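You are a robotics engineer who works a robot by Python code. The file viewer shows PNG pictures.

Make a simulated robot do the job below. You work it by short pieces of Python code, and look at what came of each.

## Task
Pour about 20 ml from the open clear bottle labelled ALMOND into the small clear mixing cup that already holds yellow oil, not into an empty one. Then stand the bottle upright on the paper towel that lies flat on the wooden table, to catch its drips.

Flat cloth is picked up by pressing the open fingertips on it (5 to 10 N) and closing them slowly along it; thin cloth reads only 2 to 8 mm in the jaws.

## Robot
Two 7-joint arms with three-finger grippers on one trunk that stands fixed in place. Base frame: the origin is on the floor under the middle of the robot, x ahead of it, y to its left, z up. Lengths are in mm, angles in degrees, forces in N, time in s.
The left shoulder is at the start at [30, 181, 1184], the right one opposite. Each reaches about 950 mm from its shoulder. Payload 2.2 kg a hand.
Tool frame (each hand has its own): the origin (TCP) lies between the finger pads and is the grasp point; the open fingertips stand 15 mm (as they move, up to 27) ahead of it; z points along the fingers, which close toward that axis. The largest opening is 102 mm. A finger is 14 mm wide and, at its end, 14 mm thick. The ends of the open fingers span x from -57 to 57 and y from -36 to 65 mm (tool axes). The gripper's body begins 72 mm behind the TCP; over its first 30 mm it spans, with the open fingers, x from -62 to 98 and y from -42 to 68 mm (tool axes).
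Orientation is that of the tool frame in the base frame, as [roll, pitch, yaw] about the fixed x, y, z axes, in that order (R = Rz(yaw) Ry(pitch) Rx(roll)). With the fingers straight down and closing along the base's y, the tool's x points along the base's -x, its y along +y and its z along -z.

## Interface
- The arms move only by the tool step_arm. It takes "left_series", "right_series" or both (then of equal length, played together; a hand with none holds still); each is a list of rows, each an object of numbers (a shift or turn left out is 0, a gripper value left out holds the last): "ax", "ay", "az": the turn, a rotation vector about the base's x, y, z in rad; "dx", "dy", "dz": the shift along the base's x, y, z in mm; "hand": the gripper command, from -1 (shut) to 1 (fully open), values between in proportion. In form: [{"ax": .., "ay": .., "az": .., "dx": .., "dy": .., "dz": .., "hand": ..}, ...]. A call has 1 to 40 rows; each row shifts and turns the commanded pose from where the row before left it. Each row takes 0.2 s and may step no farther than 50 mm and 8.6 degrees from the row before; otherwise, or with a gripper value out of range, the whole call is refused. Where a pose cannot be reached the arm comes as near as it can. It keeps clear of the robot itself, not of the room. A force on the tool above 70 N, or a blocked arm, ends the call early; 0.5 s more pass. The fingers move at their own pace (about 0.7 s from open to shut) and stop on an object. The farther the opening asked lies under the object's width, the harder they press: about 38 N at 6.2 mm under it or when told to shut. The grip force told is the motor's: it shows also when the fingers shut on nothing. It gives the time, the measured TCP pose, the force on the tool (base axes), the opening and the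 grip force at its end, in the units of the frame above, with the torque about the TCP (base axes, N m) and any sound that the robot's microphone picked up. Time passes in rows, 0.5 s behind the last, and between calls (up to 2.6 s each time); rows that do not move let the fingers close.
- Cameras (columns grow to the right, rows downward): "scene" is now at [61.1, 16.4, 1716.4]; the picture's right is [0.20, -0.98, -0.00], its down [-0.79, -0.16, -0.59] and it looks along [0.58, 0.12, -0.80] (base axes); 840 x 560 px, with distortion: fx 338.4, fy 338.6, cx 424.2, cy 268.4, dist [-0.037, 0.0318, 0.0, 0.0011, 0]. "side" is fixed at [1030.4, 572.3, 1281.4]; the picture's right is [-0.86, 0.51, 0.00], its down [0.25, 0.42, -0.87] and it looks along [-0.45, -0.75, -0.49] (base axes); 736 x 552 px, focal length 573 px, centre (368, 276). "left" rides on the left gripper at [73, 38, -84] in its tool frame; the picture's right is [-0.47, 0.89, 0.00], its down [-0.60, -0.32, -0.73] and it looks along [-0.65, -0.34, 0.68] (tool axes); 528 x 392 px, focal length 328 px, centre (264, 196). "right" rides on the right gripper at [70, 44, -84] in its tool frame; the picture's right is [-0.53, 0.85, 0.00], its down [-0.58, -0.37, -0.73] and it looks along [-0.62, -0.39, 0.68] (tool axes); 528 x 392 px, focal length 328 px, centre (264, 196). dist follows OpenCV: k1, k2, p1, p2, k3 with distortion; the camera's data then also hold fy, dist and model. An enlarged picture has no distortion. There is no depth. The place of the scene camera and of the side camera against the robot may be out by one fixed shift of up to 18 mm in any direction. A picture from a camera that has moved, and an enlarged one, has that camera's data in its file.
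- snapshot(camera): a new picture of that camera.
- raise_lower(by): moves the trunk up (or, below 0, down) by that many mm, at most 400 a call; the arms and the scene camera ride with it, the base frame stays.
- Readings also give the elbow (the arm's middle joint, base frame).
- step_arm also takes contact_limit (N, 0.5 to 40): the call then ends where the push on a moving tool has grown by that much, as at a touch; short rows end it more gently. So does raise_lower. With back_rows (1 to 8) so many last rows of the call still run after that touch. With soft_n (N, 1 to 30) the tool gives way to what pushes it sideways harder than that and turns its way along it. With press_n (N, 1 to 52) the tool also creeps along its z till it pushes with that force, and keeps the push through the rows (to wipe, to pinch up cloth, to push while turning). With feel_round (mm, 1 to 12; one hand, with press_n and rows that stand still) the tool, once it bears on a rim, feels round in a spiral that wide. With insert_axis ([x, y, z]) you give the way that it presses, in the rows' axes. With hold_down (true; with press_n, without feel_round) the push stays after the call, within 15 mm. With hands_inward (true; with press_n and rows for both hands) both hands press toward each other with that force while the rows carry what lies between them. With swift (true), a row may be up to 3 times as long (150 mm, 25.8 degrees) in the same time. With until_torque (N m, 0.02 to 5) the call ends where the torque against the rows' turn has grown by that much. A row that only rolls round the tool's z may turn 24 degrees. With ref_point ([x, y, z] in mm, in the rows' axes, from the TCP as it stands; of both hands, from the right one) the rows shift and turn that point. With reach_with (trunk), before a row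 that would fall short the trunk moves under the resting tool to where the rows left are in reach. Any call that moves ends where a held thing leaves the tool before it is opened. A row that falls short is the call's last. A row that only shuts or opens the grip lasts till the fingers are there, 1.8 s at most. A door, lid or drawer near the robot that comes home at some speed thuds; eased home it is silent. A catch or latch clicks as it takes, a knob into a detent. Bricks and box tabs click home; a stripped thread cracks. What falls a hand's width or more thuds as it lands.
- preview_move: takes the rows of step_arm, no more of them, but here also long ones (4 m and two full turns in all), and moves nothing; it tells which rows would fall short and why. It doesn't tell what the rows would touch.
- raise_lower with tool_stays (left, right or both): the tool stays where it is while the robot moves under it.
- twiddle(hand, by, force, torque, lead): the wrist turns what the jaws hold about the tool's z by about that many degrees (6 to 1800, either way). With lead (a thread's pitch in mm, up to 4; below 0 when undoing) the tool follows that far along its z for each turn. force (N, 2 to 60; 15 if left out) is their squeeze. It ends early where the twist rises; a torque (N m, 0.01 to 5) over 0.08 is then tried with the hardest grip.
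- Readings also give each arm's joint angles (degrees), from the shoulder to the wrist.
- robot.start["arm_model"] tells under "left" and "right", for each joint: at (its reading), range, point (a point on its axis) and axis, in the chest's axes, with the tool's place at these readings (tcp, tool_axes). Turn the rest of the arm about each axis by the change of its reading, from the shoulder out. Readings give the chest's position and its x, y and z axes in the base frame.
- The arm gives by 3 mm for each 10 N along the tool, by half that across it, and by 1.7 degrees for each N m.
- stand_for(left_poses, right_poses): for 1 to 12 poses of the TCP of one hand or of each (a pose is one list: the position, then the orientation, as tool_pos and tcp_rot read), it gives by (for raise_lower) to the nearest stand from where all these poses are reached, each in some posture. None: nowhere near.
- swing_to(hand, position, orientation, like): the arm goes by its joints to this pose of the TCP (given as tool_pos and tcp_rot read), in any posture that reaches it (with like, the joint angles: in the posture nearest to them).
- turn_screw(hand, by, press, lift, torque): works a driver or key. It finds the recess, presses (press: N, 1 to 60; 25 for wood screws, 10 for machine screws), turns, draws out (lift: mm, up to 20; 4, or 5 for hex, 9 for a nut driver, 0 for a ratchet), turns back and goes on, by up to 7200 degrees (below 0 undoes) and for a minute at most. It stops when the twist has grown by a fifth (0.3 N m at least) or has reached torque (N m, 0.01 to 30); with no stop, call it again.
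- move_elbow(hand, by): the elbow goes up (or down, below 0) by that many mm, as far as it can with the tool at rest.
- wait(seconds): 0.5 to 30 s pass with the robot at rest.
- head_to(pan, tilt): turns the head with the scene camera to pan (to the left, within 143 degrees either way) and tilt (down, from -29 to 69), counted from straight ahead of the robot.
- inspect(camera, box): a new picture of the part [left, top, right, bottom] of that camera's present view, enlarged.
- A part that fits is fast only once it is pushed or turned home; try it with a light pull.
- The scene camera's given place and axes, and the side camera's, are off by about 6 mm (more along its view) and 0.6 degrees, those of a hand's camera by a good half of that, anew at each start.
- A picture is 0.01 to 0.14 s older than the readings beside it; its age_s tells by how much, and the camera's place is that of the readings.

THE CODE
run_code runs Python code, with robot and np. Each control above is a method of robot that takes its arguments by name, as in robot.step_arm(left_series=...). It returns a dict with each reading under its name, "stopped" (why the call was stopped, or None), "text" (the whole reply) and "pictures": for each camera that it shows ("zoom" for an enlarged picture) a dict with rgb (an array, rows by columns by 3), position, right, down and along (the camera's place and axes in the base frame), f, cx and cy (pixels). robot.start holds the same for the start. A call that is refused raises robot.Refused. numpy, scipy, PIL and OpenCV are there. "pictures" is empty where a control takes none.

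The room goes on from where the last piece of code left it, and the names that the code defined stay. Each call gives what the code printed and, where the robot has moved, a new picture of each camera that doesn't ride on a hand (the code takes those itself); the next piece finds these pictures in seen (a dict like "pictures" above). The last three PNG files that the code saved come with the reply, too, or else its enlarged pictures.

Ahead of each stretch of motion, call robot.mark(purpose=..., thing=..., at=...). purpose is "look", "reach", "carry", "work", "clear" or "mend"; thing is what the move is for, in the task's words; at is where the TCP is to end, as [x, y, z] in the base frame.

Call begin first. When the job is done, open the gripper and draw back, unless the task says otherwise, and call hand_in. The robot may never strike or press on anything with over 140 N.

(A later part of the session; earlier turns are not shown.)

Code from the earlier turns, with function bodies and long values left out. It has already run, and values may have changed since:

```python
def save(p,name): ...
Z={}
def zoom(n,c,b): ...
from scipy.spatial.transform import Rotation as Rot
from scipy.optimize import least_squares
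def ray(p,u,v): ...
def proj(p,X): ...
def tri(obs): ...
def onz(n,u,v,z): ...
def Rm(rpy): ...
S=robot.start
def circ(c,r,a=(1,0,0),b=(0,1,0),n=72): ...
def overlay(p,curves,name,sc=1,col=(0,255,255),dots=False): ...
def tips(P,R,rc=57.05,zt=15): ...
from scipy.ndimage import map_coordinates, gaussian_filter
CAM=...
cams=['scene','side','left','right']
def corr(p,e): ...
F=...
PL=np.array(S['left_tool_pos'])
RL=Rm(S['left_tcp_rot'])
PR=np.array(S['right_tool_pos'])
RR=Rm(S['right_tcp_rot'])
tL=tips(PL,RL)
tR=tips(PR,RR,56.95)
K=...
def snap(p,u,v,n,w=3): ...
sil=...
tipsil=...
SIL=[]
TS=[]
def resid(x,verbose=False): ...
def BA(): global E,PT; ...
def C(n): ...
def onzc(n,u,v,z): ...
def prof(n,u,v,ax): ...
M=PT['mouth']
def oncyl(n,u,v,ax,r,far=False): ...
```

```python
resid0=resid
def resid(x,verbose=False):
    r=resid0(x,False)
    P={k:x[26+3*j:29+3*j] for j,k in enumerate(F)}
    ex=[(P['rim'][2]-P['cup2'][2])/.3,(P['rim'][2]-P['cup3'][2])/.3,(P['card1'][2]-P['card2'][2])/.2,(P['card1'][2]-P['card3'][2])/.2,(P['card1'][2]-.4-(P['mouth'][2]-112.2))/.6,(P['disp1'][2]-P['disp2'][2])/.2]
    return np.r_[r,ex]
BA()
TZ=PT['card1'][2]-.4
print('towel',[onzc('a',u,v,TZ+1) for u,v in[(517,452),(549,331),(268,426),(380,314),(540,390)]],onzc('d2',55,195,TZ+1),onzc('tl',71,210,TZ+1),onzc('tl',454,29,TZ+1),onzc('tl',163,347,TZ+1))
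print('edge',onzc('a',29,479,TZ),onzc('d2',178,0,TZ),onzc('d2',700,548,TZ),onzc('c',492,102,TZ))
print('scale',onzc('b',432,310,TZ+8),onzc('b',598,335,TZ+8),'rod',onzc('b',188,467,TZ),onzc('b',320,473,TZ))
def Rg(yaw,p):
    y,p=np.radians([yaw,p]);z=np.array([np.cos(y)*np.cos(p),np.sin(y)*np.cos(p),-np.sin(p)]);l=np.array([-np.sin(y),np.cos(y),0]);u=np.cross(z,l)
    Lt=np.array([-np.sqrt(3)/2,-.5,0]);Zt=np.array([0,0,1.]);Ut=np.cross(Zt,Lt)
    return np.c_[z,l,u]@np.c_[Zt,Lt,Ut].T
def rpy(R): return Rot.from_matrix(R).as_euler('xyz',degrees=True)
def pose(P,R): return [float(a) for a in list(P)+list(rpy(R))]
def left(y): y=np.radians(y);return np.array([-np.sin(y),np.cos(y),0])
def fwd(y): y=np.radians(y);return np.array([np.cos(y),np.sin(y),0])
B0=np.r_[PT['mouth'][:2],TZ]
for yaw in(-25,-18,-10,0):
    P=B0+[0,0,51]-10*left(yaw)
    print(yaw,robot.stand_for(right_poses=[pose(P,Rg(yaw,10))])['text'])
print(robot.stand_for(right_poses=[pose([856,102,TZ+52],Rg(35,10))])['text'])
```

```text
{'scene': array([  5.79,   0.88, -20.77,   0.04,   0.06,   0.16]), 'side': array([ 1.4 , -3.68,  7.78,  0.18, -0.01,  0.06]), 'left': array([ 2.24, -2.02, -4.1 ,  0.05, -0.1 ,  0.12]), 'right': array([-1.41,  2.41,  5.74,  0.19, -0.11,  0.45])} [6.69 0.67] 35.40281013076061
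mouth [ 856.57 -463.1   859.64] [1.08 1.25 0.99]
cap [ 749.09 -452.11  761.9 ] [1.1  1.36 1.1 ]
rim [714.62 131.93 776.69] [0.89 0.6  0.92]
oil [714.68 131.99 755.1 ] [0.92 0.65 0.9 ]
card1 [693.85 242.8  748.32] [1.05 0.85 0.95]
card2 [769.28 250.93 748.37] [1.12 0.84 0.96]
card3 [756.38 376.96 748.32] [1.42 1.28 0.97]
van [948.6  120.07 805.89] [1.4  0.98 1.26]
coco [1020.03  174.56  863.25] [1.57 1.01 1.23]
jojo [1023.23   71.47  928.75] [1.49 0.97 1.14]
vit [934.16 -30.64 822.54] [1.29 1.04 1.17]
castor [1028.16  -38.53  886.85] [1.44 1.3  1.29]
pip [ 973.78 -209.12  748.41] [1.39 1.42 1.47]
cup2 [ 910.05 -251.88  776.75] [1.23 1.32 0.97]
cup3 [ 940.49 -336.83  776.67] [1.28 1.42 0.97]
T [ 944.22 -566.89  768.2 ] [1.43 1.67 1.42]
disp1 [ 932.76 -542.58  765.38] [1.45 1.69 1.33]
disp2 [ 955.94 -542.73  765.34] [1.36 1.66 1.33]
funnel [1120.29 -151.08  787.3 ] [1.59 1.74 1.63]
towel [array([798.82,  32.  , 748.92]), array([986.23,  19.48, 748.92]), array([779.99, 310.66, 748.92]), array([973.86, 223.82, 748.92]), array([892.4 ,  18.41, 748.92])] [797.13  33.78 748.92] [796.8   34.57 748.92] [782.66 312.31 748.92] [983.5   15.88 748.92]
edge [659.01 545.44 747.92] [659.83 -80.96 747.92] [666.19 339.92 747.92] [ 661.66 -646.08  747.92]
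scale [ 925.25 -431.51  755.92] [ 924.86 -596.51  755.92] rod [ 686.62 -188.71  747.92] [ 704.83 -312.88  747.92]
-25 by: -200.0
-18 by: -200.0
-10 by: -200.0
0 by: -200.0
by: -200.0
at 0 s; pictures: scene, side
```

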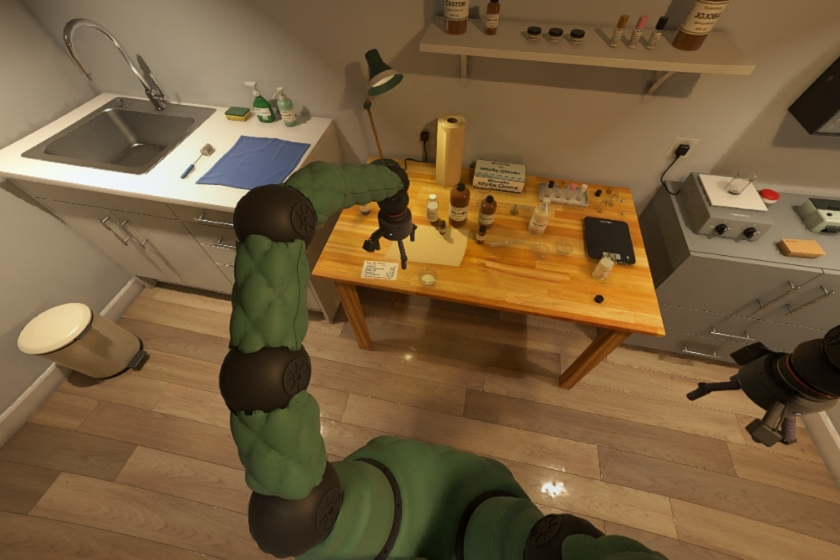

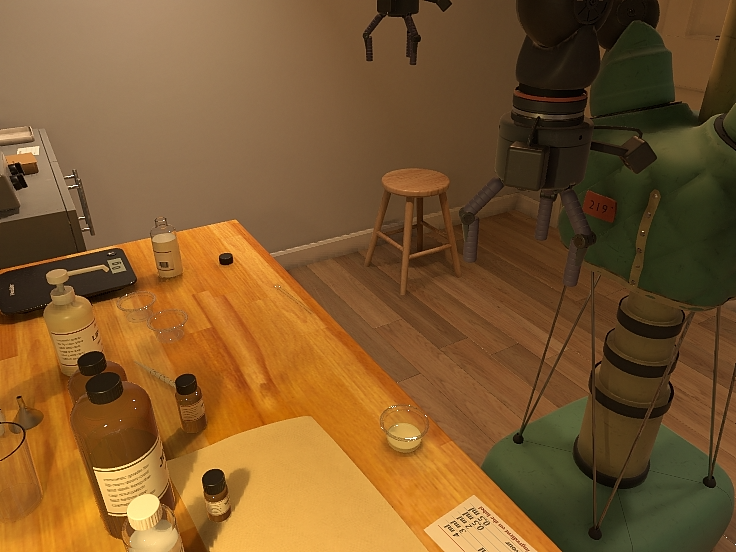

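```python
AM=S['arm_model']['right'];CH=np.array(S['chest position']);CA=np.array(S['chest axes']).T
def fk(q,dz=0,allp=False):
    R=np.eye(3);t=np.zeros(3);pts=[]
    for i in range(7):
        a=np.array(AM['axis'][i]);a=a/np.linalg.norm(a);p=np.array(AM['point'][i])
        pts.append(CH+[0,0,dz]+CA@(R@p+t))
        Ri=Rot.from_rotvec(a*np.radians(q[i]-AM['at'][i])).as_matrix()
        t=t+R@(p-Ri@p);R=R@Ri
    P=CH+[0,0,dz]+CA@(R@np.array(AM['tcp'])+t);Rt=CA@R@np.array(AM['tool_axes']).T
    return (P,Rt,pts) if allp else (P,Rt)
lo,hi=np.array(AM['range']).T
def ik(P,R,q0,dz):
    def f(q):
        p,r=fk(q,dz);return np.r_[p-P,300*Rot.from_matrix(r@R.T).as_rotvec(),.05*(q-q0)]
    s=least_squares(f,np.clip(q0,lo+.1,hi-.1),bounds=(lo,hi));return s.x,np.linalg.norm(s.fun[:6])
def rows(poses,P,R,hands=None):
    out=[]
    for i,(p,r) in enumerate(poses):
        d=p-P;a=Rot.from_matrix(r@R.T).as_rotvec()
        row=dict(dx=float(d[0]),dy=float(d[1]),dz=float(d[2]),ax=float(a[0]),ay=float(a[1]),az=float(a[2]))
        if hands is not None and hands[i] is not None: row['hand']=float(hands[i])
        out.append(row);P,R=p,r
    return out
def ease(t,a=.25):
    v=1/(1-a)
    return v*t*t/(2*a) if t<a else (1-v*(1-t)**2/(2*a) if t>1-a else v*(t-a/2))
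def slerp(R0,R1,s): return Rot.from_rotvec(s*Rot.from_matrix(R1@R0.T).as_rotvec()).as_matrix()@R0
def line(P0,R0,P1,R1,n,e=True):
    return [(P0+(P1-P0)*s,slerp(R0,R1,s)) for s in [(ease(i/n) if e else i/n) for i in range(1,n+1)]]
def rax(a,deg): return Rot.from_rotvec(np.array(a)*np.radians(deg)).as_matrix()
YG=-15
PG=B0+[0,0,51]-10*left(YG);RG=Rg(YG,10)
Ppre=PG-110*fwd(YG)+[0,0,45]
for dz in(-150,-200):
    print('dz',dz)
    keys=[(PR+[0,0,dz],RR),(Ppre,RG),(PG,RG),(PG+[-20,0,60],RG),(np.array([770,-200,870.]),Rg(5,10)),(np.array([745,60,830.]),Rg(25,10)),(np.array([742,72,812.]),Rg(25,10)@rax([0,0,1],-80)),(np.array([745,60,850.]),Rg(25,10)),(np.array([856,102,800.]),Rg(35,10))]
    q=np.array(AM['at']);allr=[]
    for (a,ra),(b,rb) in zip(keys,keys[1:]):
        ps=line(a,ra,b,rb,12,False)
        for j,(p,r) in enumerate(ps):
            q,e=ik(p,r,q,dz)
            if len(allr)==0 and j%2: print('    ',q,round(e,1))
        print(b,q,round(e,1))
        allr+=rows([(b,rb)],a,ra)
    print(robot.preview_move(right_series=allr)['text'])
print(np.degrees(Rot.from_matrix(RG@RR.T).magnitude()))
```

```text
dz -150
     [ 30.2   -4.31  20.96 105.83 -39.38  39.85 -18.97] 0.0
     [ 24.15  -3.95  32.07 100.72 -69.16  31.65  -1.32] 0.0
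     [  21.39   -4.41   48.61   88.69 -103.55   29.68   17.86] 0.0
     [  21.44   -0.12   60.89   74.39 -136.78   31.67   33.29] 0.0
     [  23.31    4.68   80.82   44.04 -164.     29.81   40.59] 0.3
     [  20.6    23.78   90.45    2.   -164.     20.28   25.35] 50.1
[ 747.73 -444.29  843.92] [  20.6    23.78   90.45    2.   -164.     20.28   25.35] 50.1
[ 853.99 -472.76  798.92] [  21.44   65.35   42.12    2.   -164.     13.5    24.71] 44.3
[ 833.99 -472.76  858.92] [  20.79   47.64   58.92    2.   -164.     12.76   24.72] 39.4
[ 770. -200.  870.] [   2.68   21.27   95.      5.53 -164.     18.85   23.71] 53.3
[745.  60. 830.] [ -15.75   36.37   92.18    2.   -164.     20.75   24.54] 58.1
[742.  72. 812.] [ -16.38   40.36   90.14    2.   -164.     22.85  -55.03] 57.8
[745.  60. 850.] [ -16.04   33.06   93.82    2.   -164.     19.18   24.48] 54.3
[856. 102. 800.] [ -14.57   79.51   36.83    2.   -164.      1.95   20.17] 88.5
right hand would fall short: row 1, 2, 3, 4, 5, 6, 7, 8 (row 1: joint 3, 5 at its end (1 is at the shoulder); short by 66.0 mm and 19.0 degrees; another posture of the arm reaches the last pose; with reach_with the robot looks for a place from which the rows are in reach)
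dz -200
     [ 29.83  -4.67  20.23 105.79 -38.63  40.93 -19.7 ] 0.0
     [ 23.4   -4.21  29.47 101.68 -66.27  32.92  -4.19] 0.0
     [ 20.3   -4.62  43.89  91.5  -98.95  30.07  13.39] 0.0
     [  20.08   -1.87   56.34   78.22 -131.79   30.65   28.57] 0.0
     [  21.82    7.5    60.41   65.32 -163.07   33.67   40.62] 0.0
     [  19.96   16.14   93.84    2.   -164.     16.3    25.05] 40.5
[ 747.73 -444.29  843.92] [  19.96   16.14   93.84    2.   -164.     16.3    25.05] 40.5
[ 853.99 -472.76  798.92] [  20.68   56.03   49.26    2.   -164.     11.56   24.66] 37.0
[ 833.99 -472.76  858.92] [  20.1    40.7    62.6     2.   -164.      9.77   24.61] 30.9
[ 770. -200.  870.] [   1.76   12.56   95.     11.74 -164.     16.59   23.71] 44.4
[745.  60. 830.] [ -16.43   29.21   95.      2.   -164.     16.64   24.39] 48.4
[742.  72. 812.] [ -17.08   32.01   94.37    2.   -164.     18.97  -55.2 ] 48.2
[745.  60. 850.] [ -16.66   27.32   95.      2.   -164.     14.81   24.32] 44.8
[856. 102. 800.] [ -15.44   69.65   44.79    2.   -164.      0.42   20.56] 81.0
right hand would fall short: row 1, 2, 3, 4, 5, 6, 7, 8 (row 1: joint 3, 5 at its end (1 is at the shoulder); short by 52.0 mm and 15.0 degrees; another posture of the arm reaches the last pose; with reach_with the robot looks for a place from which the rows are in reach)
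124.46196001832392
at 0 s; pictures: scene, side
```

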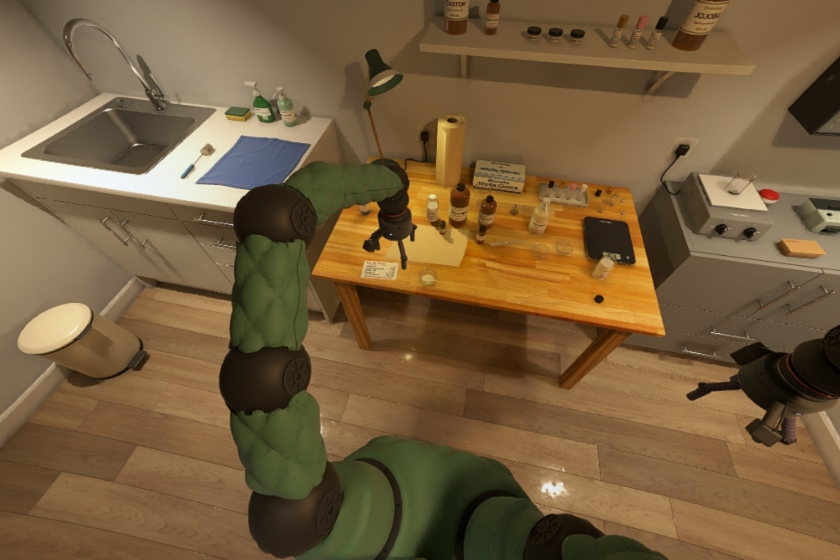

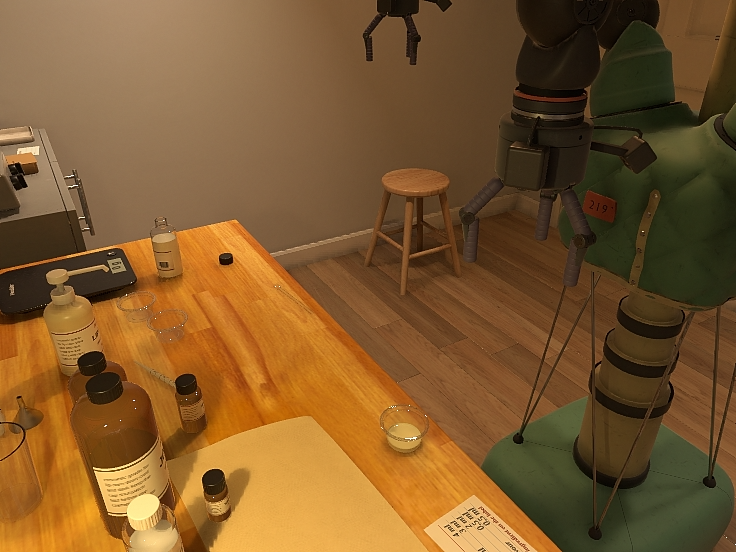

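```python
def ik2(P,R,q0,dz):
    l=lo.copy();h=hi.copy();l[[4,6]]=-720;h[[4,6]]=720
    def f(q):
        p,r=fk(q,dz);return np.r_[p-P,300*Rot.from_matrix(r@R.T).as_rotvec(),.01*(q-q0),.05*(q[2]-.8*q[3])]
    s=least_squares(f,np.clip(q0,l+.1,h-.1),bounds=(l,h));return s.x,round(np.linalg.norm(s.fun[:6]),1)
CUP=PT['rim'].copy()
q0=np.array([20,20,45,50,-10,-30,-120.])
for dz in(-120,-160,-200):
    print('dz',dz)
    for y in(-30,-15,0,10):
        print(' grasp',y,*ik2(B0+[0,0,51]-10*left(y),Rg(y,10),q0,dz))
    for y in(-20,-10,0,10,25,40):
        print(' pour',y,*ik2(np.r_[CUP[:2],812]-68*left(y),Rg(y,10)@rax([0,0,1],-80),q0+[-30,0,0,0,0,0,-80],dz))
    for y in(0,10,20,30,40):
        print(' place',y,*ik2(np.array([850,100,800.])-10*left(y),Rg(y,10),q0+[-30,0,0,0,0,0,0],dz))
```

```text
dz -120
 grasp -30 [  21.26   72.17   22.56   28.22   18.16  -34.63 -152.45] 0.0
 grasp -15 [  25.99   69.97   23.08   28.66  -18.1   -28.51 -124.03] 0.0
 grasp 0 [ 30.25  76.07  16.61  22.26 -63.33 -29.85 -85.13] 0.0
 grasp 10 [ 32.54  96.35  -7.96  15.49 -93.01 -37.37 -56.46] 0.9
 pour -20 [ -27.54   64.75   41.33   51.23   52.77  -72.93 -236.74] 0.0
 pour -10 [ -23.49   59.81   44.45   55.03   39.53  -67.59 -232.94] 0.0
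 pour 0 [ -19.01   56.32   46.22   57.15   25.28  -62.01 -228.98] 0.0
 pour 10 [ -14.48   54.36   46.64   57.6    10.03  -56.06 -224.  ] 0.0
 pour 25 [  -8.37   54.57   44.69   55.17  -15.63  -47.32 -212.04] 0.0
 pour 40 [  -3.85   59.03   39.52   49.11  -46.25  -42.   -191.8 ] 0.0
 place 0 [ -16.72   86.64   21.73   27.37   31.76  -40.26 -162.21] 0.0
 place 10 [ -13.32   81.99   24.65   30.58   12.6   -34.95 -149.01] 0.0
 place 20 [  -9.91   80.38   25.04   30.91  -10.66  -30.51 -131.97] 0.0
 place 30 [  -6.72   81.83   22.82   28.67  -38.95  -28.57 -109.35] 0.0
 place 40 [ -3.93  87.35  17.24  23.06 -69.43 -31.   -83.23] 0.0
dz -160
 grasp -30 [  20.16   64.72   25.78   32.2    20.13  -34.71 -154.12] 0.0
 grasp -15 [  24.94   62.56   26.26   32.56  -16.12  -27.95 -125.66] 0.0
 grasp 0 [ 29.26  67.5   20.84  27.14 -61.33 -29.32 -86.94] 0.0
 grasp 10 [ 31.62  78.17  11.4   17.27 -88.87 -36.51 -61.35] 0.0
 pour -20 [ -28.9    58.35   43.29   53.75   54.6   -72.23 -238.69] 0.0
 pour -10 [ -24.94   53.34   46.35   57.51   41.63  -66.35 -234.86] 0.0
 pour 0 [ -20.53   49.79   48.11   59.62   27.49  -60.3  -230.65] 0.0
 pour 10 [ -16.02   47.82   48.53   60.06   12.15  -54.02 -225.23] 0.0
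 pour 25 [  -9.88   48.13   46.6    57.63  -14.17  -45.15 -212.21] 0.0
 pour 40 [  -5.25   52.71   41.51   51.67  -45.91  -40.23 -190.69] 0.0
 place 0 [ -17.92   79.1    25.06   31.43   33.56  -40.58 -163.43] 0.0
 place 10 [ -14.55   74.83   27.63   34.28   14.84  -34.69 -150.64] 0.0
 place 20 [ -11.15   73.27   28.     34.56   -8.45  -29.87 -133.49] 0.0
 place 30 [  -7.94   74.46   26.03   32.55  -37.12  -27.79 -110.47] 0.0
 place 40 [ -5.13  79.03  21.31  27.77 -67.39 -30.29 -84.74] 0.0
dz -200
 grasp -30 [  19.05   58.37   28.09   35.13   22.6   -34.02 -156.39] 0.0
 grasp -15 [  23.86   56.22   28.57   35.43  -14.43  -26.58 -126.93] 0.0
 grasp 0 [ 28.26  60.64  23.62  30.54 -61.2  -28.19 -86.6 ] 0.0
 grasp 10 [ 30.68  69.09  16.21  22.37 -87.42 -35.63 -62.8 ] 0.0
 pour -20 [ -30.22   52.42   44.8    55.74   56.56  -71.33 -241.15] 0.0
 pour -10 [ -26.35   47.3    47.83   59.47   43.91  -64.83 -237.26] 0.0
 pour 0 [ -22.01   43.67   49.58   61.58   29.94  -58.23 -232.77] 0.0
 pour 10 [ -17.54   41.68   50.01   62.01   14.48  -51.53 -226.79] 0.0
 pour 25 [ -11.37   42.1    48.1    59.58  -12.76  -42.48 -212.35] 0.0
 pour 40 [  -6.65   46.89   43.04   53.69  -46.09  -38.07 -188.99] 0.0
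 place 0 [ -19.11   72.71   27.41   34.4    35.92  -40.18 -165.43] 0.0
 place 10 [ -15.78   68.63   29.8    37.04   17.43  -33.71 -152.71] 0.0
 place 20 [ -12.38   67.08   30.17   37.28   -6.33  -28.48 -134.92] 0.0
 place 30 [  -9.16   68.16   28.33   35.41  -36.22  -26.34 -110.56] 0.0
 place 40 [ -6.32  72.3   24.01  31.08 -67.18 -29.15 -84.14] 0.0
at 0 s; pictures: none, as the robot has not moved
```

```python
YG=-37;PIT=11
RG=Rg(YG,PIT);PG=B0+[0,0,51]-10*left(YG)-4*RG[:,2]
Ppre=PG-80*fwd(YG)+[0,0,30]
for dz in(-170,-200):
    print('dz',dz)
    keys=[(PR+[0,0,dz],RR),(Ppre,RG),(PG,RG),(PG+[-20,20,60],RG),(np.array([770,-200,860.]),Rg(-22,PIT)),(np.array([710,50,840.]),Rg(-5,PIT)),(np.array([709,64,812.]),Rg(-5,PIT)@rax([0,0,1],-82)),(np.array([760,60,850.]),Rg(-3,PIT)),(np.array([886,75,830.]),Rg(2,PIT)),(np.array([886,75,800.]),Rg(2,PIT)),(np.array([800,60,850.]),Rg(-2,PIT)),(np.array([680,-20,900.]),Rg(-12,PIT))]
    q=np.array(AM['at']);allr=[]
    for (a,ra),(b,rb) in zip(keys,keys[1:]):
        ps=line(a,ra,b,rb,12,False)
        for j,(p,r) in enumerate(ps):
            q,e=ik(p,r,q,dz)
            if len(allr)==0 and j%2: print('    ',q,round(e,1))
        print(b,q,round(e,1))
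        allr+=rows(line(a,ra,b,rb,3,False),a,ra)
    print(robot.preview_move(right_series=allr)['text'])
# box on the gripper, from the left hand in the side picture
for u,v in[(222,250),(325,266),(230,152),(338,160)]:
    o,d=ray(C('hl'),u,v);o=RL.T@(o-PL);d=RL.T@d;print(o+d*(-60-o[0])/d[0])
```

```text
dz -170
     [ 28.09  -2.12  20.53 103.69 -40.49  44.45 -14.11] 0.0
     [ 19.98   2.6   27.59  98.02 -65.5   41.72   2.35] 0.0
     [ 15.06   9.27  34.51  89.58 -89.78  43.63  15.2 ] 0.0
     [  12.86   18.61   38.73   79.59 -111.22   47.65   22.23] 0.0
     [  12.8    30.58   39.33   68.18 -130.4    51.17   24.09] 0.0
     [  14.22   45.34   35.68   54.73 -148.61   51.67   22.77] 0.0
[ 783.53 -420.58  829.69] [  14.22   45.34   35.68   54.73 -148.61   51.67   22.77] 0.0
[ 847.42 -468.72  799.69] [  17.48   65.68   21.32   36.35 -146.27   39.87   16.45] 0.0
[ 827.42 -448.72  859.69] [  14.65   51.73   27.32   47.27 -144.4    43.62   16.12] 0.0
[ 770. -200.  860.] [  -2.61   38.74   42.13   65.22 -147.52   57.24   23.97] 0.0
[710.  50. 840.] [ -22.78   45.29   45.72   64.98 -144.2    61.25   25.85] 0.0
[709.  64. 812.] [ -23.21   53.33   38.43   67.26 -144.65   63.8   -54.32] 0.0
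[760.  60. 850.] [ -21.3    51.04   40.35   57.52 -145.16   53.92   22.29] 0.0
[886.  75. 830.] [ -16.41   80.51   17.12   31.12 -144.59   32.2    12.15] 0.0
[886.  75. 800.] [ -15.55   85.53   15.62   27.81 -146.18   31.98   13.4 ] 0.0
[800.  60. 850.] [ -19.53   57.26   35.11   51.18 -145.82   48.32   19.86] 0.0
[680. -20. 900.] [ -21.77   30.53   48.25   76.84 -138.84   64.64   24.41] 0.0
every row is in reach
dz -200
     [ 27.88  -2.34  20.11 103.65 -40.08  45.08 -14.52] 0.0
     [ 19.55   2.23  26.49  98.31 -64.21  42.53   0.96] 0.0
     [ 14.44   8.61  32.82  90.42 -87.81  44.11  13.03] 0.0
     [  12.09   17.32   36.9    81.03 -109.06   47.56   19.84] 0.0
     [  11.92   28.38   37.79   70.24 -128.38   50.57   21.92] 0.0
     [  13.25   41.98   34.85   57.49 -146.86   50.84   21.06] 0.0
[ 783.53 -420.58  829.69] [  13.25   41.98   34.85   57.49 -146.86   50.84   21.06] 0.0
[ 847.42 -468.72  799.69] [  16.64   61.45   21.81   39.47 -144.69   39.75   14.99] 0.0
[ 827.42 -448.72  859.69] [  13.76   48.62   26.59   49.67 -142.35   42.9    14.01] 0.0
[ 770. -200.  860.] [  -3.71   35.66   40.82   67.74 -145.59   56.03   22.1 ] 0.0
[710.  50. 840.] [ -23.87   41.91   44.55   67.73 -142.4    60.08   24.19] 0.0
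[709.  64. 812.] [ -24.3    49.88   37.31   70.29 -143.02   62.8   -55.7 ] 0.0
[760.  60. 850.] [ -22.3    47.81   39.37   60.04 -143.25   52.86   20.53] 0.0
[886.  75. 830.] [ -17.27   76.3    17.87   33.89 -142.52   32.03   10.34] 0.0
[886.  75. 800.] [ -16.41   80.49   17.22   31.01 -144.55   32.17   12.11] 0.0
[800.  60. 850.] [ -20.48   53.98   34.44   53.56 -143.82   47.38   18.01] 0.0
[680. -20. 900.] [ -22.94   27.62   46.49   79.04 -136.78   63.14   22.14] 0.0
every row is in reach
[-60.    16.85 -81.68]
[-60.    61.6  -90.53]
[ -60.     15.25 -114.66]
[ -60.     60.33 -123.69]
at 0 s; pictures: scene, side
```

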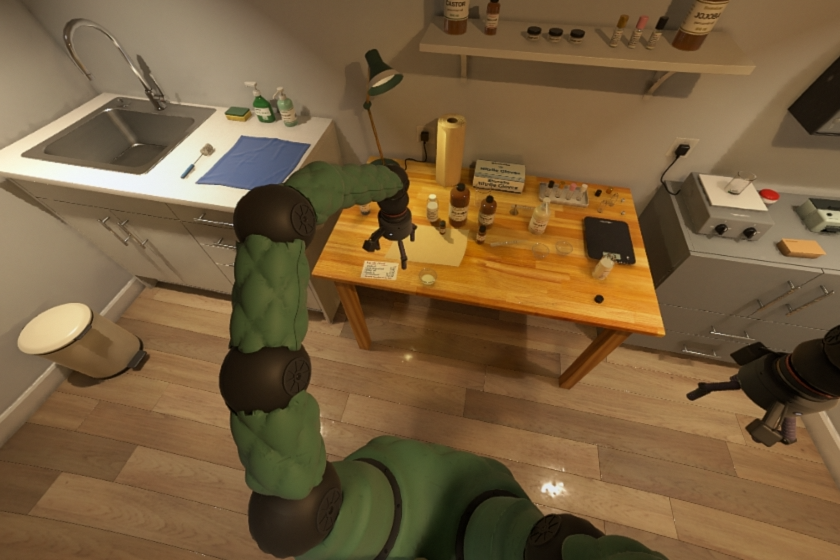

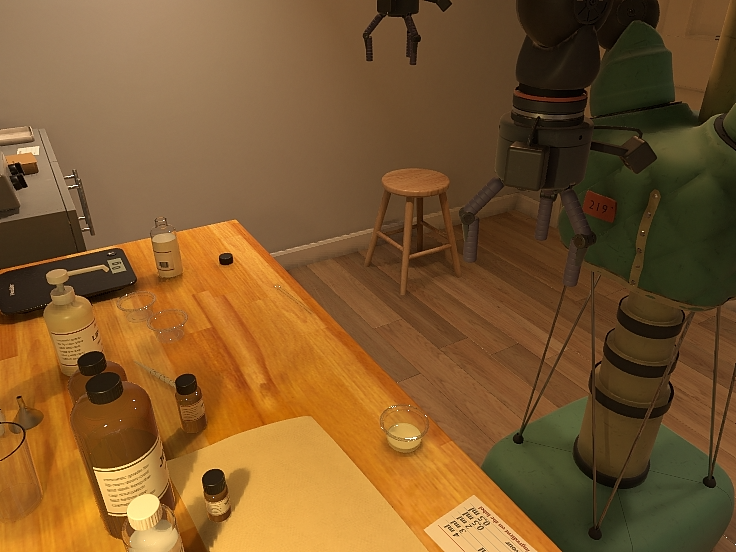

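```python
def boxm(P,R,a=150,r=61,w=18,z0=-72,z1=-120):
    a=np.radians(a);e=np.array([np.cos(a),np.sin(a),0]);t=np.array([-np.sin(a),np.cos(a),0])
    return [np.array([P+R@(rr*e+s*w*t+[0,0,z]) for s,z in[(1,z0),(-1,z0),(-1,z1),(1,z1),(1,z0)]]) for rr in (r,)]
def bodym(P,R): return [circ(P+R[:,2]*z,r,R[:,0],R[:,1]) for z,r in[(-73,42),(-133,42),(-165,33)]]
overlay(C('hl'),boxm(PL,RL)+bodym(PL,RL),'o1.png')
overlay(C('hrs'),boxm(PR,RR)+bodym(PR,RR),'o2.png')
zoom('d3','side',[150,390,370,552]);CAM['d3']='side'
```

```text
d3 {'f': 1918.0, 'cx': 729.3, 'cy': -371.3} (552, 736, 3)
at 0 s; pictures: o1.png, o2.png, d3.png
```

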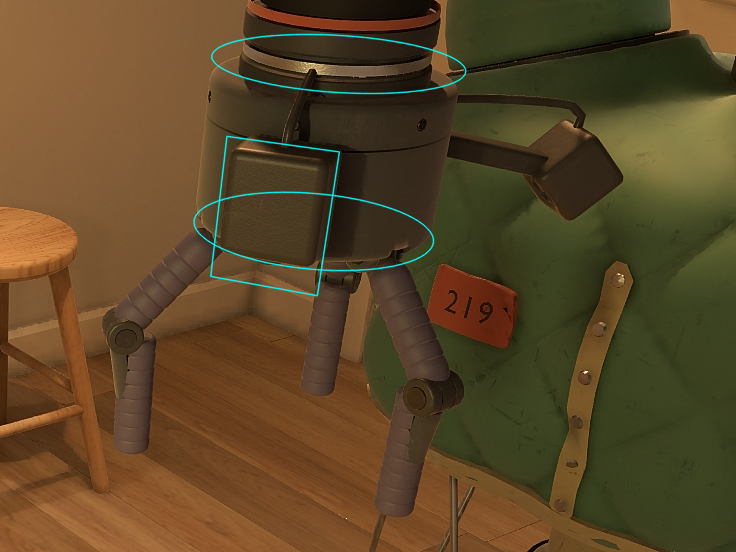

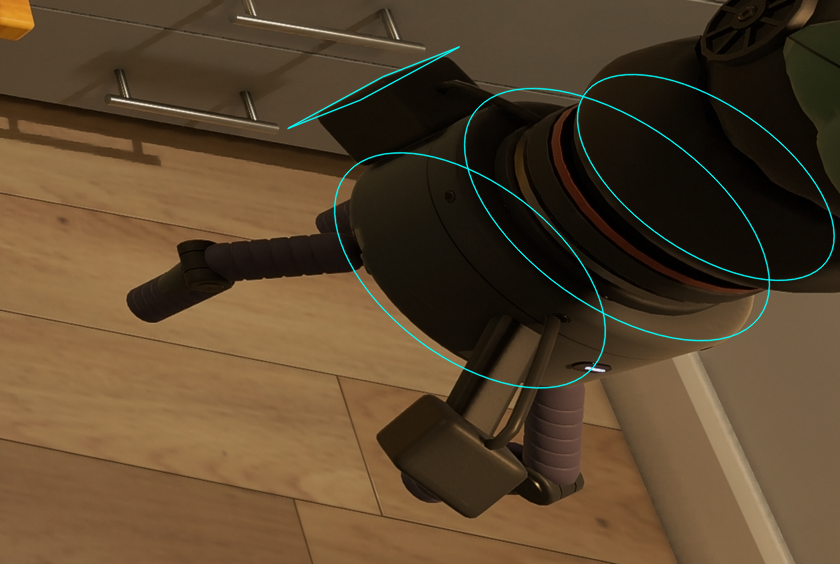

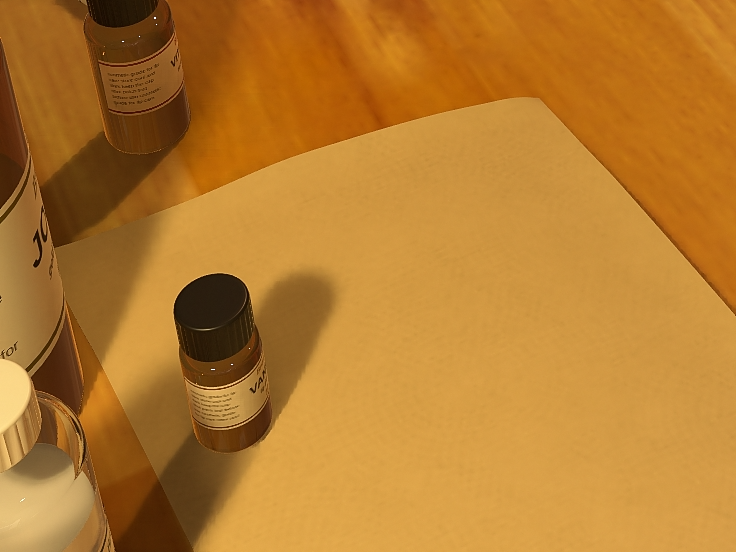

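```python
def gripper_pts(w):
    rc=w/2+7;zt=15+(102-w)*.24;pts=[]
    for a in np.radians([90,210,330]):
        e=np.array([np.cos(a),np.sin(a),0]);t=np.array([-np.sin(a),np.cos(a),0])
        for z in np.linspace(zt-53,zt,8): pts+=list(circ(rc*e+[0,0,z],7,n=12))
        for s in(-8,8): pts+=list(circ((rc+8)*e+s*t+[0,0,zt-55],7.5,e,(0,0,1),n=12))
        for s in np.linspace(0,1,5): pts+=list(circ((1-s)*((rc+8)*e+[0,0,zt-55])+s*(30*e+[0,0,-80]),7.5,n=12))
    for z,r in[(-73,42),(-90,42),(-110,42),(-133,42),(-165,40),(-195,50),(-228,55)]: pts+=list(circ([0,0,z],r,n=24))
    for a,rs,w_,zs in[(150,(42,61),18,(-78,-92,-106,-121)),(32,(70,108),16,(-72,-112))]:
        a=np.radians(a);e=np.array([np.cos(a),np.sin(a),0]);t=np.array([-np.sin(a),np.cos(a),0])
        pts+=[r*e+s*w_*t+[0,0,z] for r in rs for s in(-1,-.5,0,.5,1) for z in zs]
    return np.array(pts)
def dcyl(X,c,r,top):
    a=np.linalg.norm(X[:,:2]-c[:2],axis=1)-r;b=X[:,2]-top
    return (np.hypot(np.maximum(a,0),np.maximum(b,0))+np.minimum(np.maximum(a,b),0)).min()
def dtab(X):
    a=660-X[:,0];b=X[:,2]-TZ
    return (np.hypot(np.maximum(a,0),np.maximum(b,0))+np.minimum(np.maximum(a,b),0)).min()
def bez(c,s):
    c=[np.array(a,float) for a in c]
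    while len(c)>1: c=[a*(1-s)+b*s for a,b in zip(c,c[1:])]
    return c[0]
def show(r):
    print({k:r[k] for k in['stopped','time_s','right_tool_pos','right_tcp_rot','right_force','right_moment','right_width','right_grasp_force','right_joint angles','left_tool_pos','chest position'] if k in r})
    if 'sound' in r['text'].lower(): print(r['text'])
PIT=14;YG=-37;RG=Rg(YG,PIT);PG=B0+[0,0,50]-10*left(YG)-6*RG[:,2]
Ppre=PG-70*fwd(YG)+[0,0,28]
robot.mark(purpose='reach',thing='open clear bottle labelled ALMOND',at=[float(a) for a in PG])
r=robot.raise_lower(by=-180,tool_stays='left');show(r)
P=np.array(r['right_tool_pos']);R=Rm(r['right_tcp_rot'])
n=22
ps=[(bez([P,P+[180,60,0],Ppre-90*fwd(YG)+[0,0,32],Ppre],ease(i/n,.2)),slerp(R,RG,ease(min(1,i/(n-1)),.2))) for i in range(1,n+1)]
hs=[1-.47*min(1,(i+1)/10) for i in range(n)]
rw=rows(ps,P,R,hs)
G=gripper_pts(80)
cl=np.array([[dtab(p+G@q.T),dcyl(p+G@q.T,PT['cap'],13,762),dcyl(p+G@q.T,B0,23.1,860)] for p,q in ps]);print(cl.min(0))
t=robot.preview_move(right_series=rw)['text'];print(t)
if 'every row' in t and cl.min()>8 and not r['stopped']:
    r=robot.step_arm(right_series=rw);show(r);Pc,Rc=ps[-1];print(Pc,rpy(Rc))
    Z['r1']=robot.snapshot(camera='right')['pictures']['right'];CAM['r1']='right';save(Z['r1'],'r1.png')
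    zoom('s1','side',[135,175,315,310]);CAM['s1']='side'
```

```text
{'stopped': None, 'time_s': 3.2, 'right_tool_pos': [323.8, -493.7, 925.6], 'right_tcp_rot': [179.9, -0.2, 180.0], 'right_force': [-0.5, 0.5, 0.8], 'right_moment': [-0.02, 0.02, 0.01], 'right_width': 99.9, 'right_grasp_force': 0.1, 'right_joint angles': [39.7, -5.7, 14.9, 106.3, -19.2, 52.9, -29.6], 'left_tool_pos': [617.8, 198.2, 1023.7], 'chest position': [1.8, -0.5, 1003.8]}
[28.26 20.61 30.31]
every row is in reach
{'stopped': None, 'time_s': 8.9, 'right_tool_pos': [787.2, -425.5, 829.4], 'right_tcp_rot': [-106.2, -28.8, -118.9], 'right_force': [0.5, 0.0, 0.2], 'right_moment': [0.0, 0.02, 0.02], 'right_width': 74.8, 'right_grasp_force': 0.1, 'right_joint angles': [14.0, 43.6, 32.9, 57.6, -145.3, 47.9, 20.3], 'left_tool_pos': [617.5, 198.1, 1023.7], 'chest position': [3.3, -0.2, 1002.6]}
[ 790.   -425.46  827.38] [-106.06  -29.02 -119.05]
s1 {'f': 2344.3, 'cx': 952.7, 'cy': 413.0} (552, 736, 3)
at 9 s; pictures: scene, side, r1.png, s1.png
```

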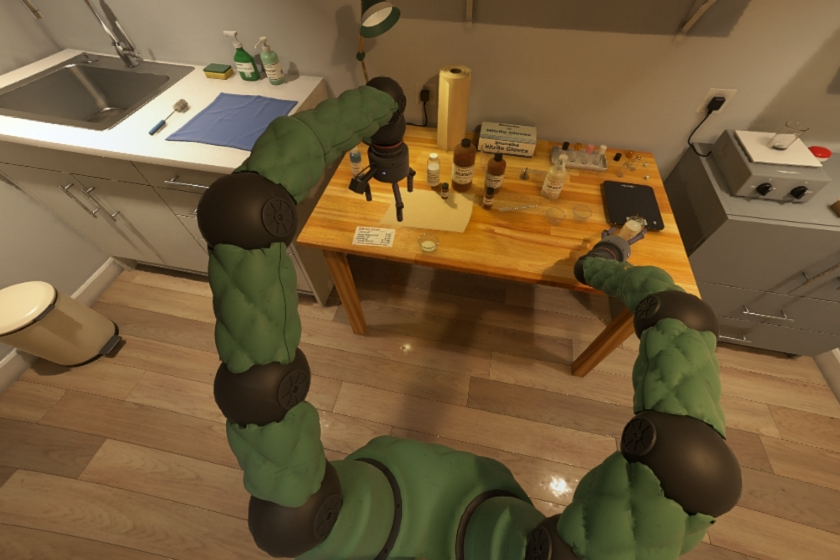

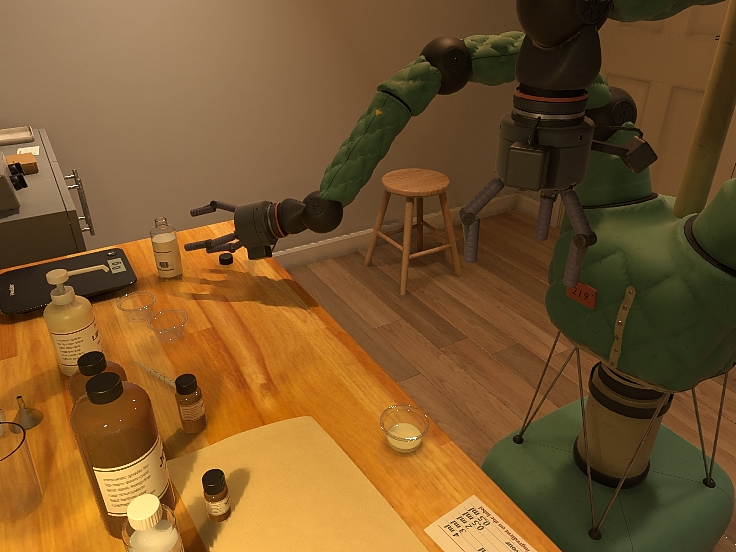

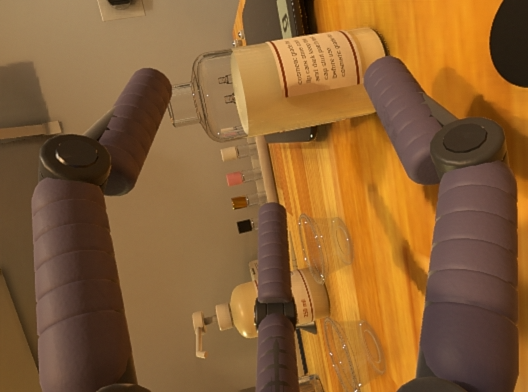

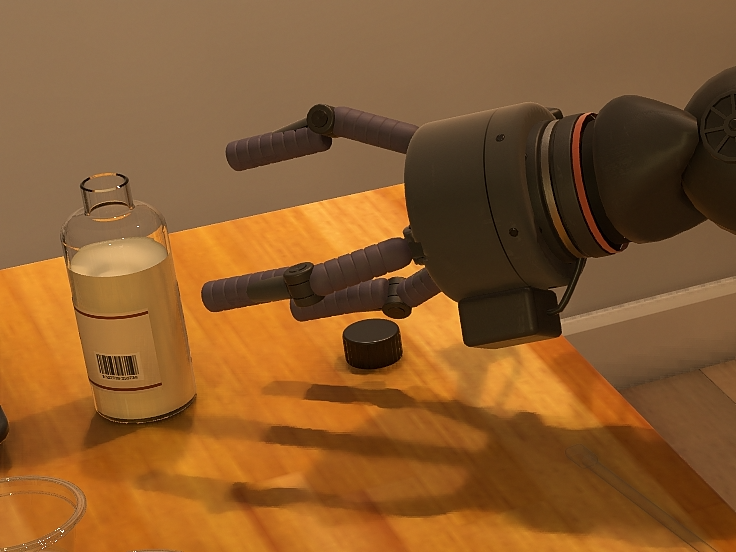

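```python
P=np.array(r['right_tool_pos']);R=Rm(r['right_tcp_rot'])
def botm(B,Rb=np.eye(3)): return [circ(B+Rb[:,2]*s,rr,Rb[:,0],Rb[:,1]) for s,rr in[(0,21.5),(2,23.1),(75,22.2),(86,23.1),(99,10.6),(112,10.6)]]
def fingm(P,R,w,zt): return [circ(t,6.8,R[:,0],R[:,1],24) for t in tips(P,R,w/2+7.5,zt)+tips(P,R,w/2+7.5,zt-30)]
overlay(C('r1'),botm(B0)+fingm(P,R,74.8,22)+[circ(PT['cap'],12.5)],'o1.png',2,dots=True)
overlay(C('s1'),botm(B0)+fingm(P,R,74.8,22)+boxm(P,R,z0=-80),'o2.png',2,dots=True)
```

```text
at 9 s; pictures: o1.png, o2.png
```

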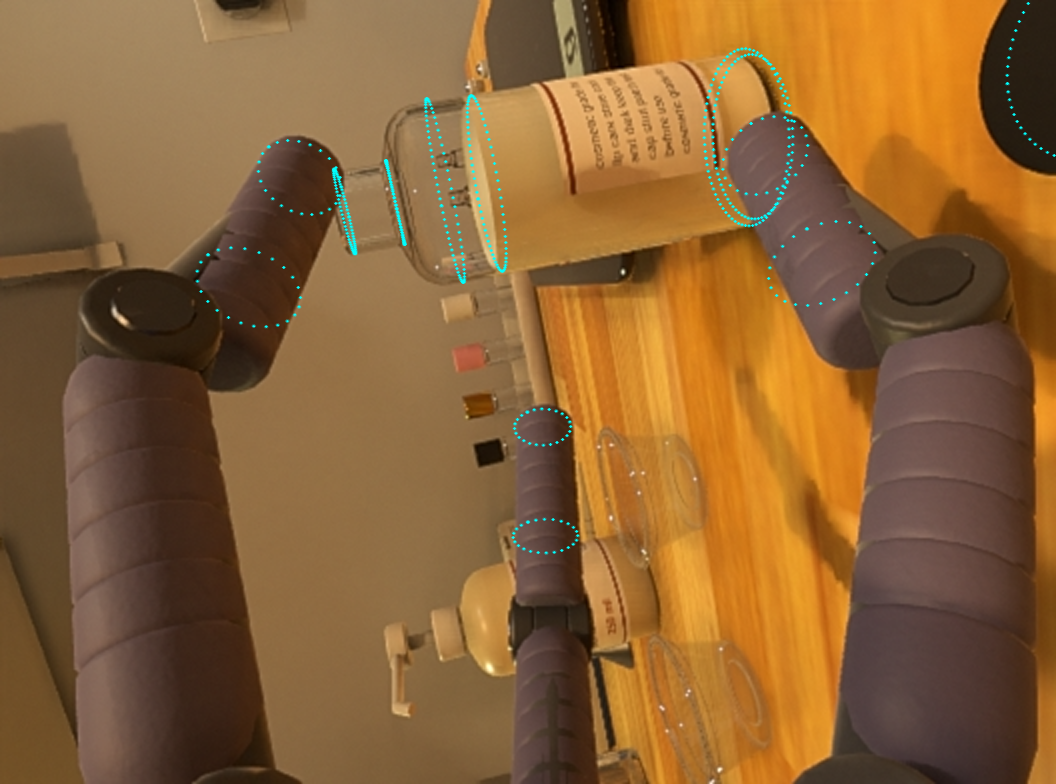

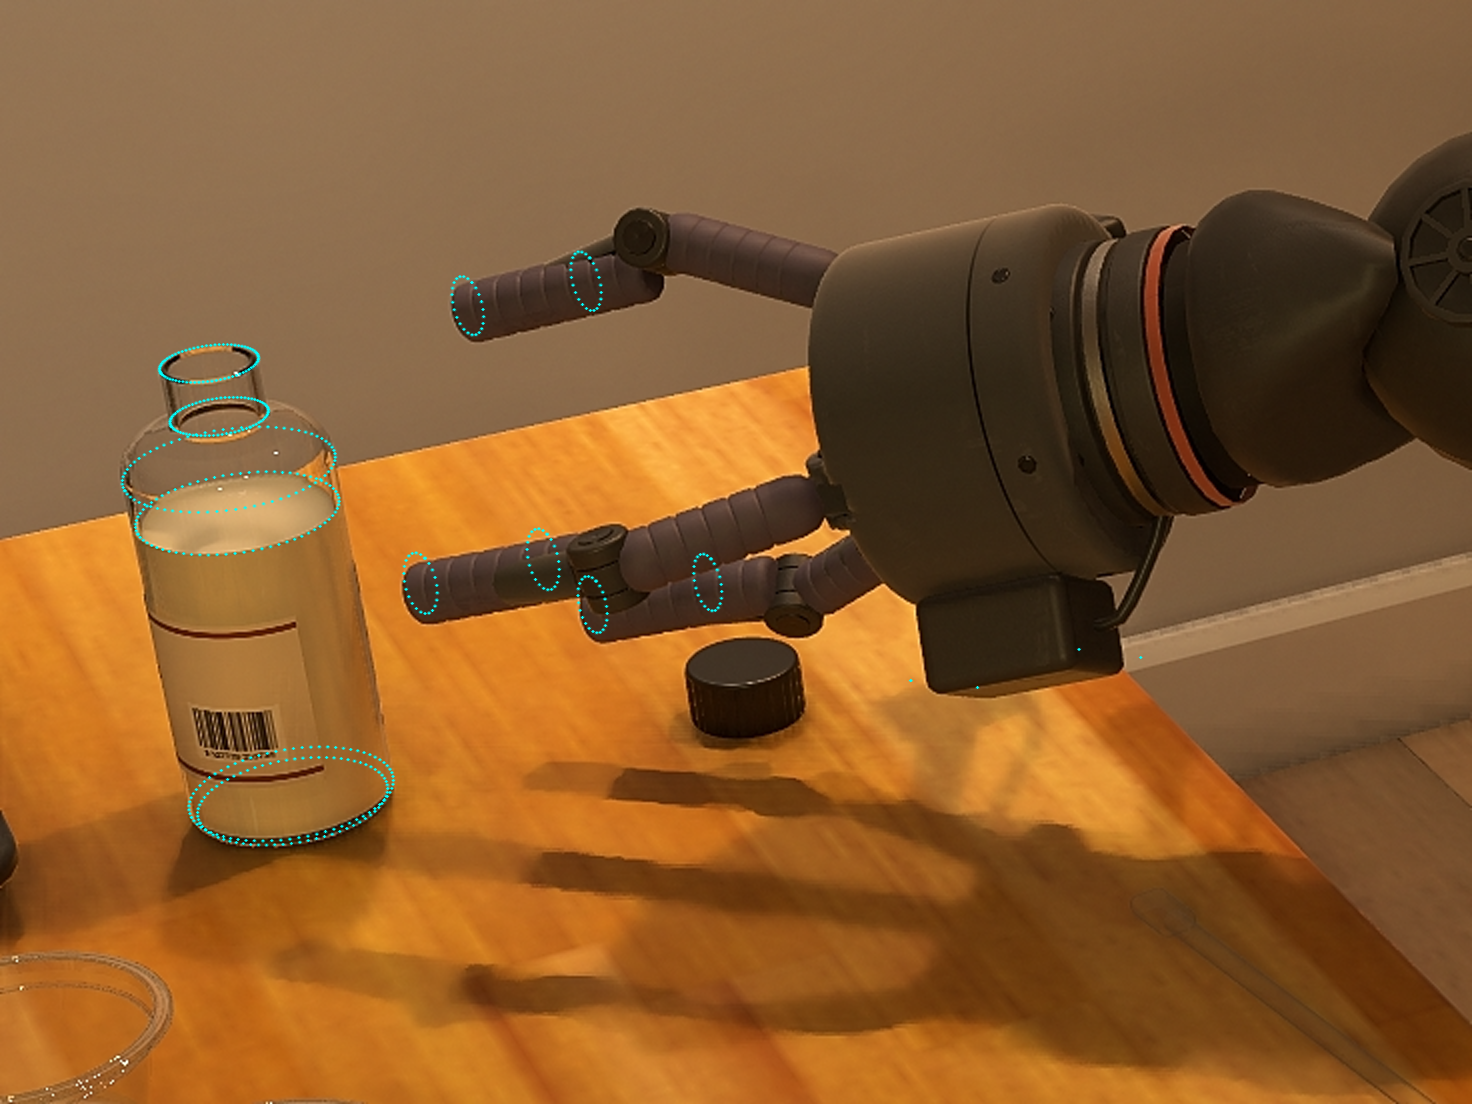

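```python
TZ=749.3;B0=np.array([856.5,-462.7,TZ])
def cur(r): return np.array(r['right_tool_pos']),Rm(r['right_tcp_rot'])
P,R=cur(r)
PG=B0+[0,0,50]-10*left(YG)-6*RG[:,2]
Pa=PG+[0,0,3]-1.5*left(YG)
n=8
ps=[(bez([P,Pa-35*fwd(YG)+[0,0,14],Pa],ease(i/n,.3)),slerp(R,RG,i/n)) for i in range(1,n+1)]
G=gripper_pts(78.5)
cl=np.array([[dtab(p+G@q.T),dcyl(p+G@q.T,PT['cap'],13,763),dcyl(p+G@q.T,B0,23.1,860)] for p,q in ps]);print(cl.min(0))
robot.mark(purpose='reach',thing='open clear bottle labelled ALMOND',at=[float(a) for a in PG])
r=robot.step_arm(right_series=rows(ps,P,R,[.6]*n));show(r)
P,R=cur(r);print(Pa,P-Pa,(P-Pa)@left(YG),rpy(RG))
def pic(n,c):
    Z[n]=robot.snapshot(camera=c)['pictures'][c];CAM[n]=c;return Z[n]
def zm(n,c,b):
    Z[n]=robot.inspect(camera=c,box=b)['pictures']['zoom'];CAM[n]=c;return Z[n]
pic('r2','right');overlay(C('r2'),botm(B0),'o1.png',2,dots=True)
save(zm('s2','side',[125,200,275,312]),'s2.png')
```

```text
[ 3.8  10.43  4.55]
{'stopped': None, 'time_s': 10.9, 'right_tool_pos': [845.7, -466.1, 804.8], 'right_tcp_rot': [-106.1, -29.1, -119.0], 'right_force': [0.1, -0.6, 0.8], 'right_moment': [0.01, 0.0, 0.0], 'right_width': 80.0, 'right_grasp_force': 0.1, 'right_joint angles': [16.8, 60.9, 21.5, 41.2, -142.3, 38.3, 13.4], 'left_tool_pos': [617.5, 198.0, 1023.7], 'chest position': [3.6, -0.3, 1002.6]}
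[ 844.93 -468.38  803.75] [0.77 2.28 1.05] 2.2850370157971636 [-106.06  -29.02 -119.05]
at 11 s; pictures: scene, side, o1.png, s2.png
```

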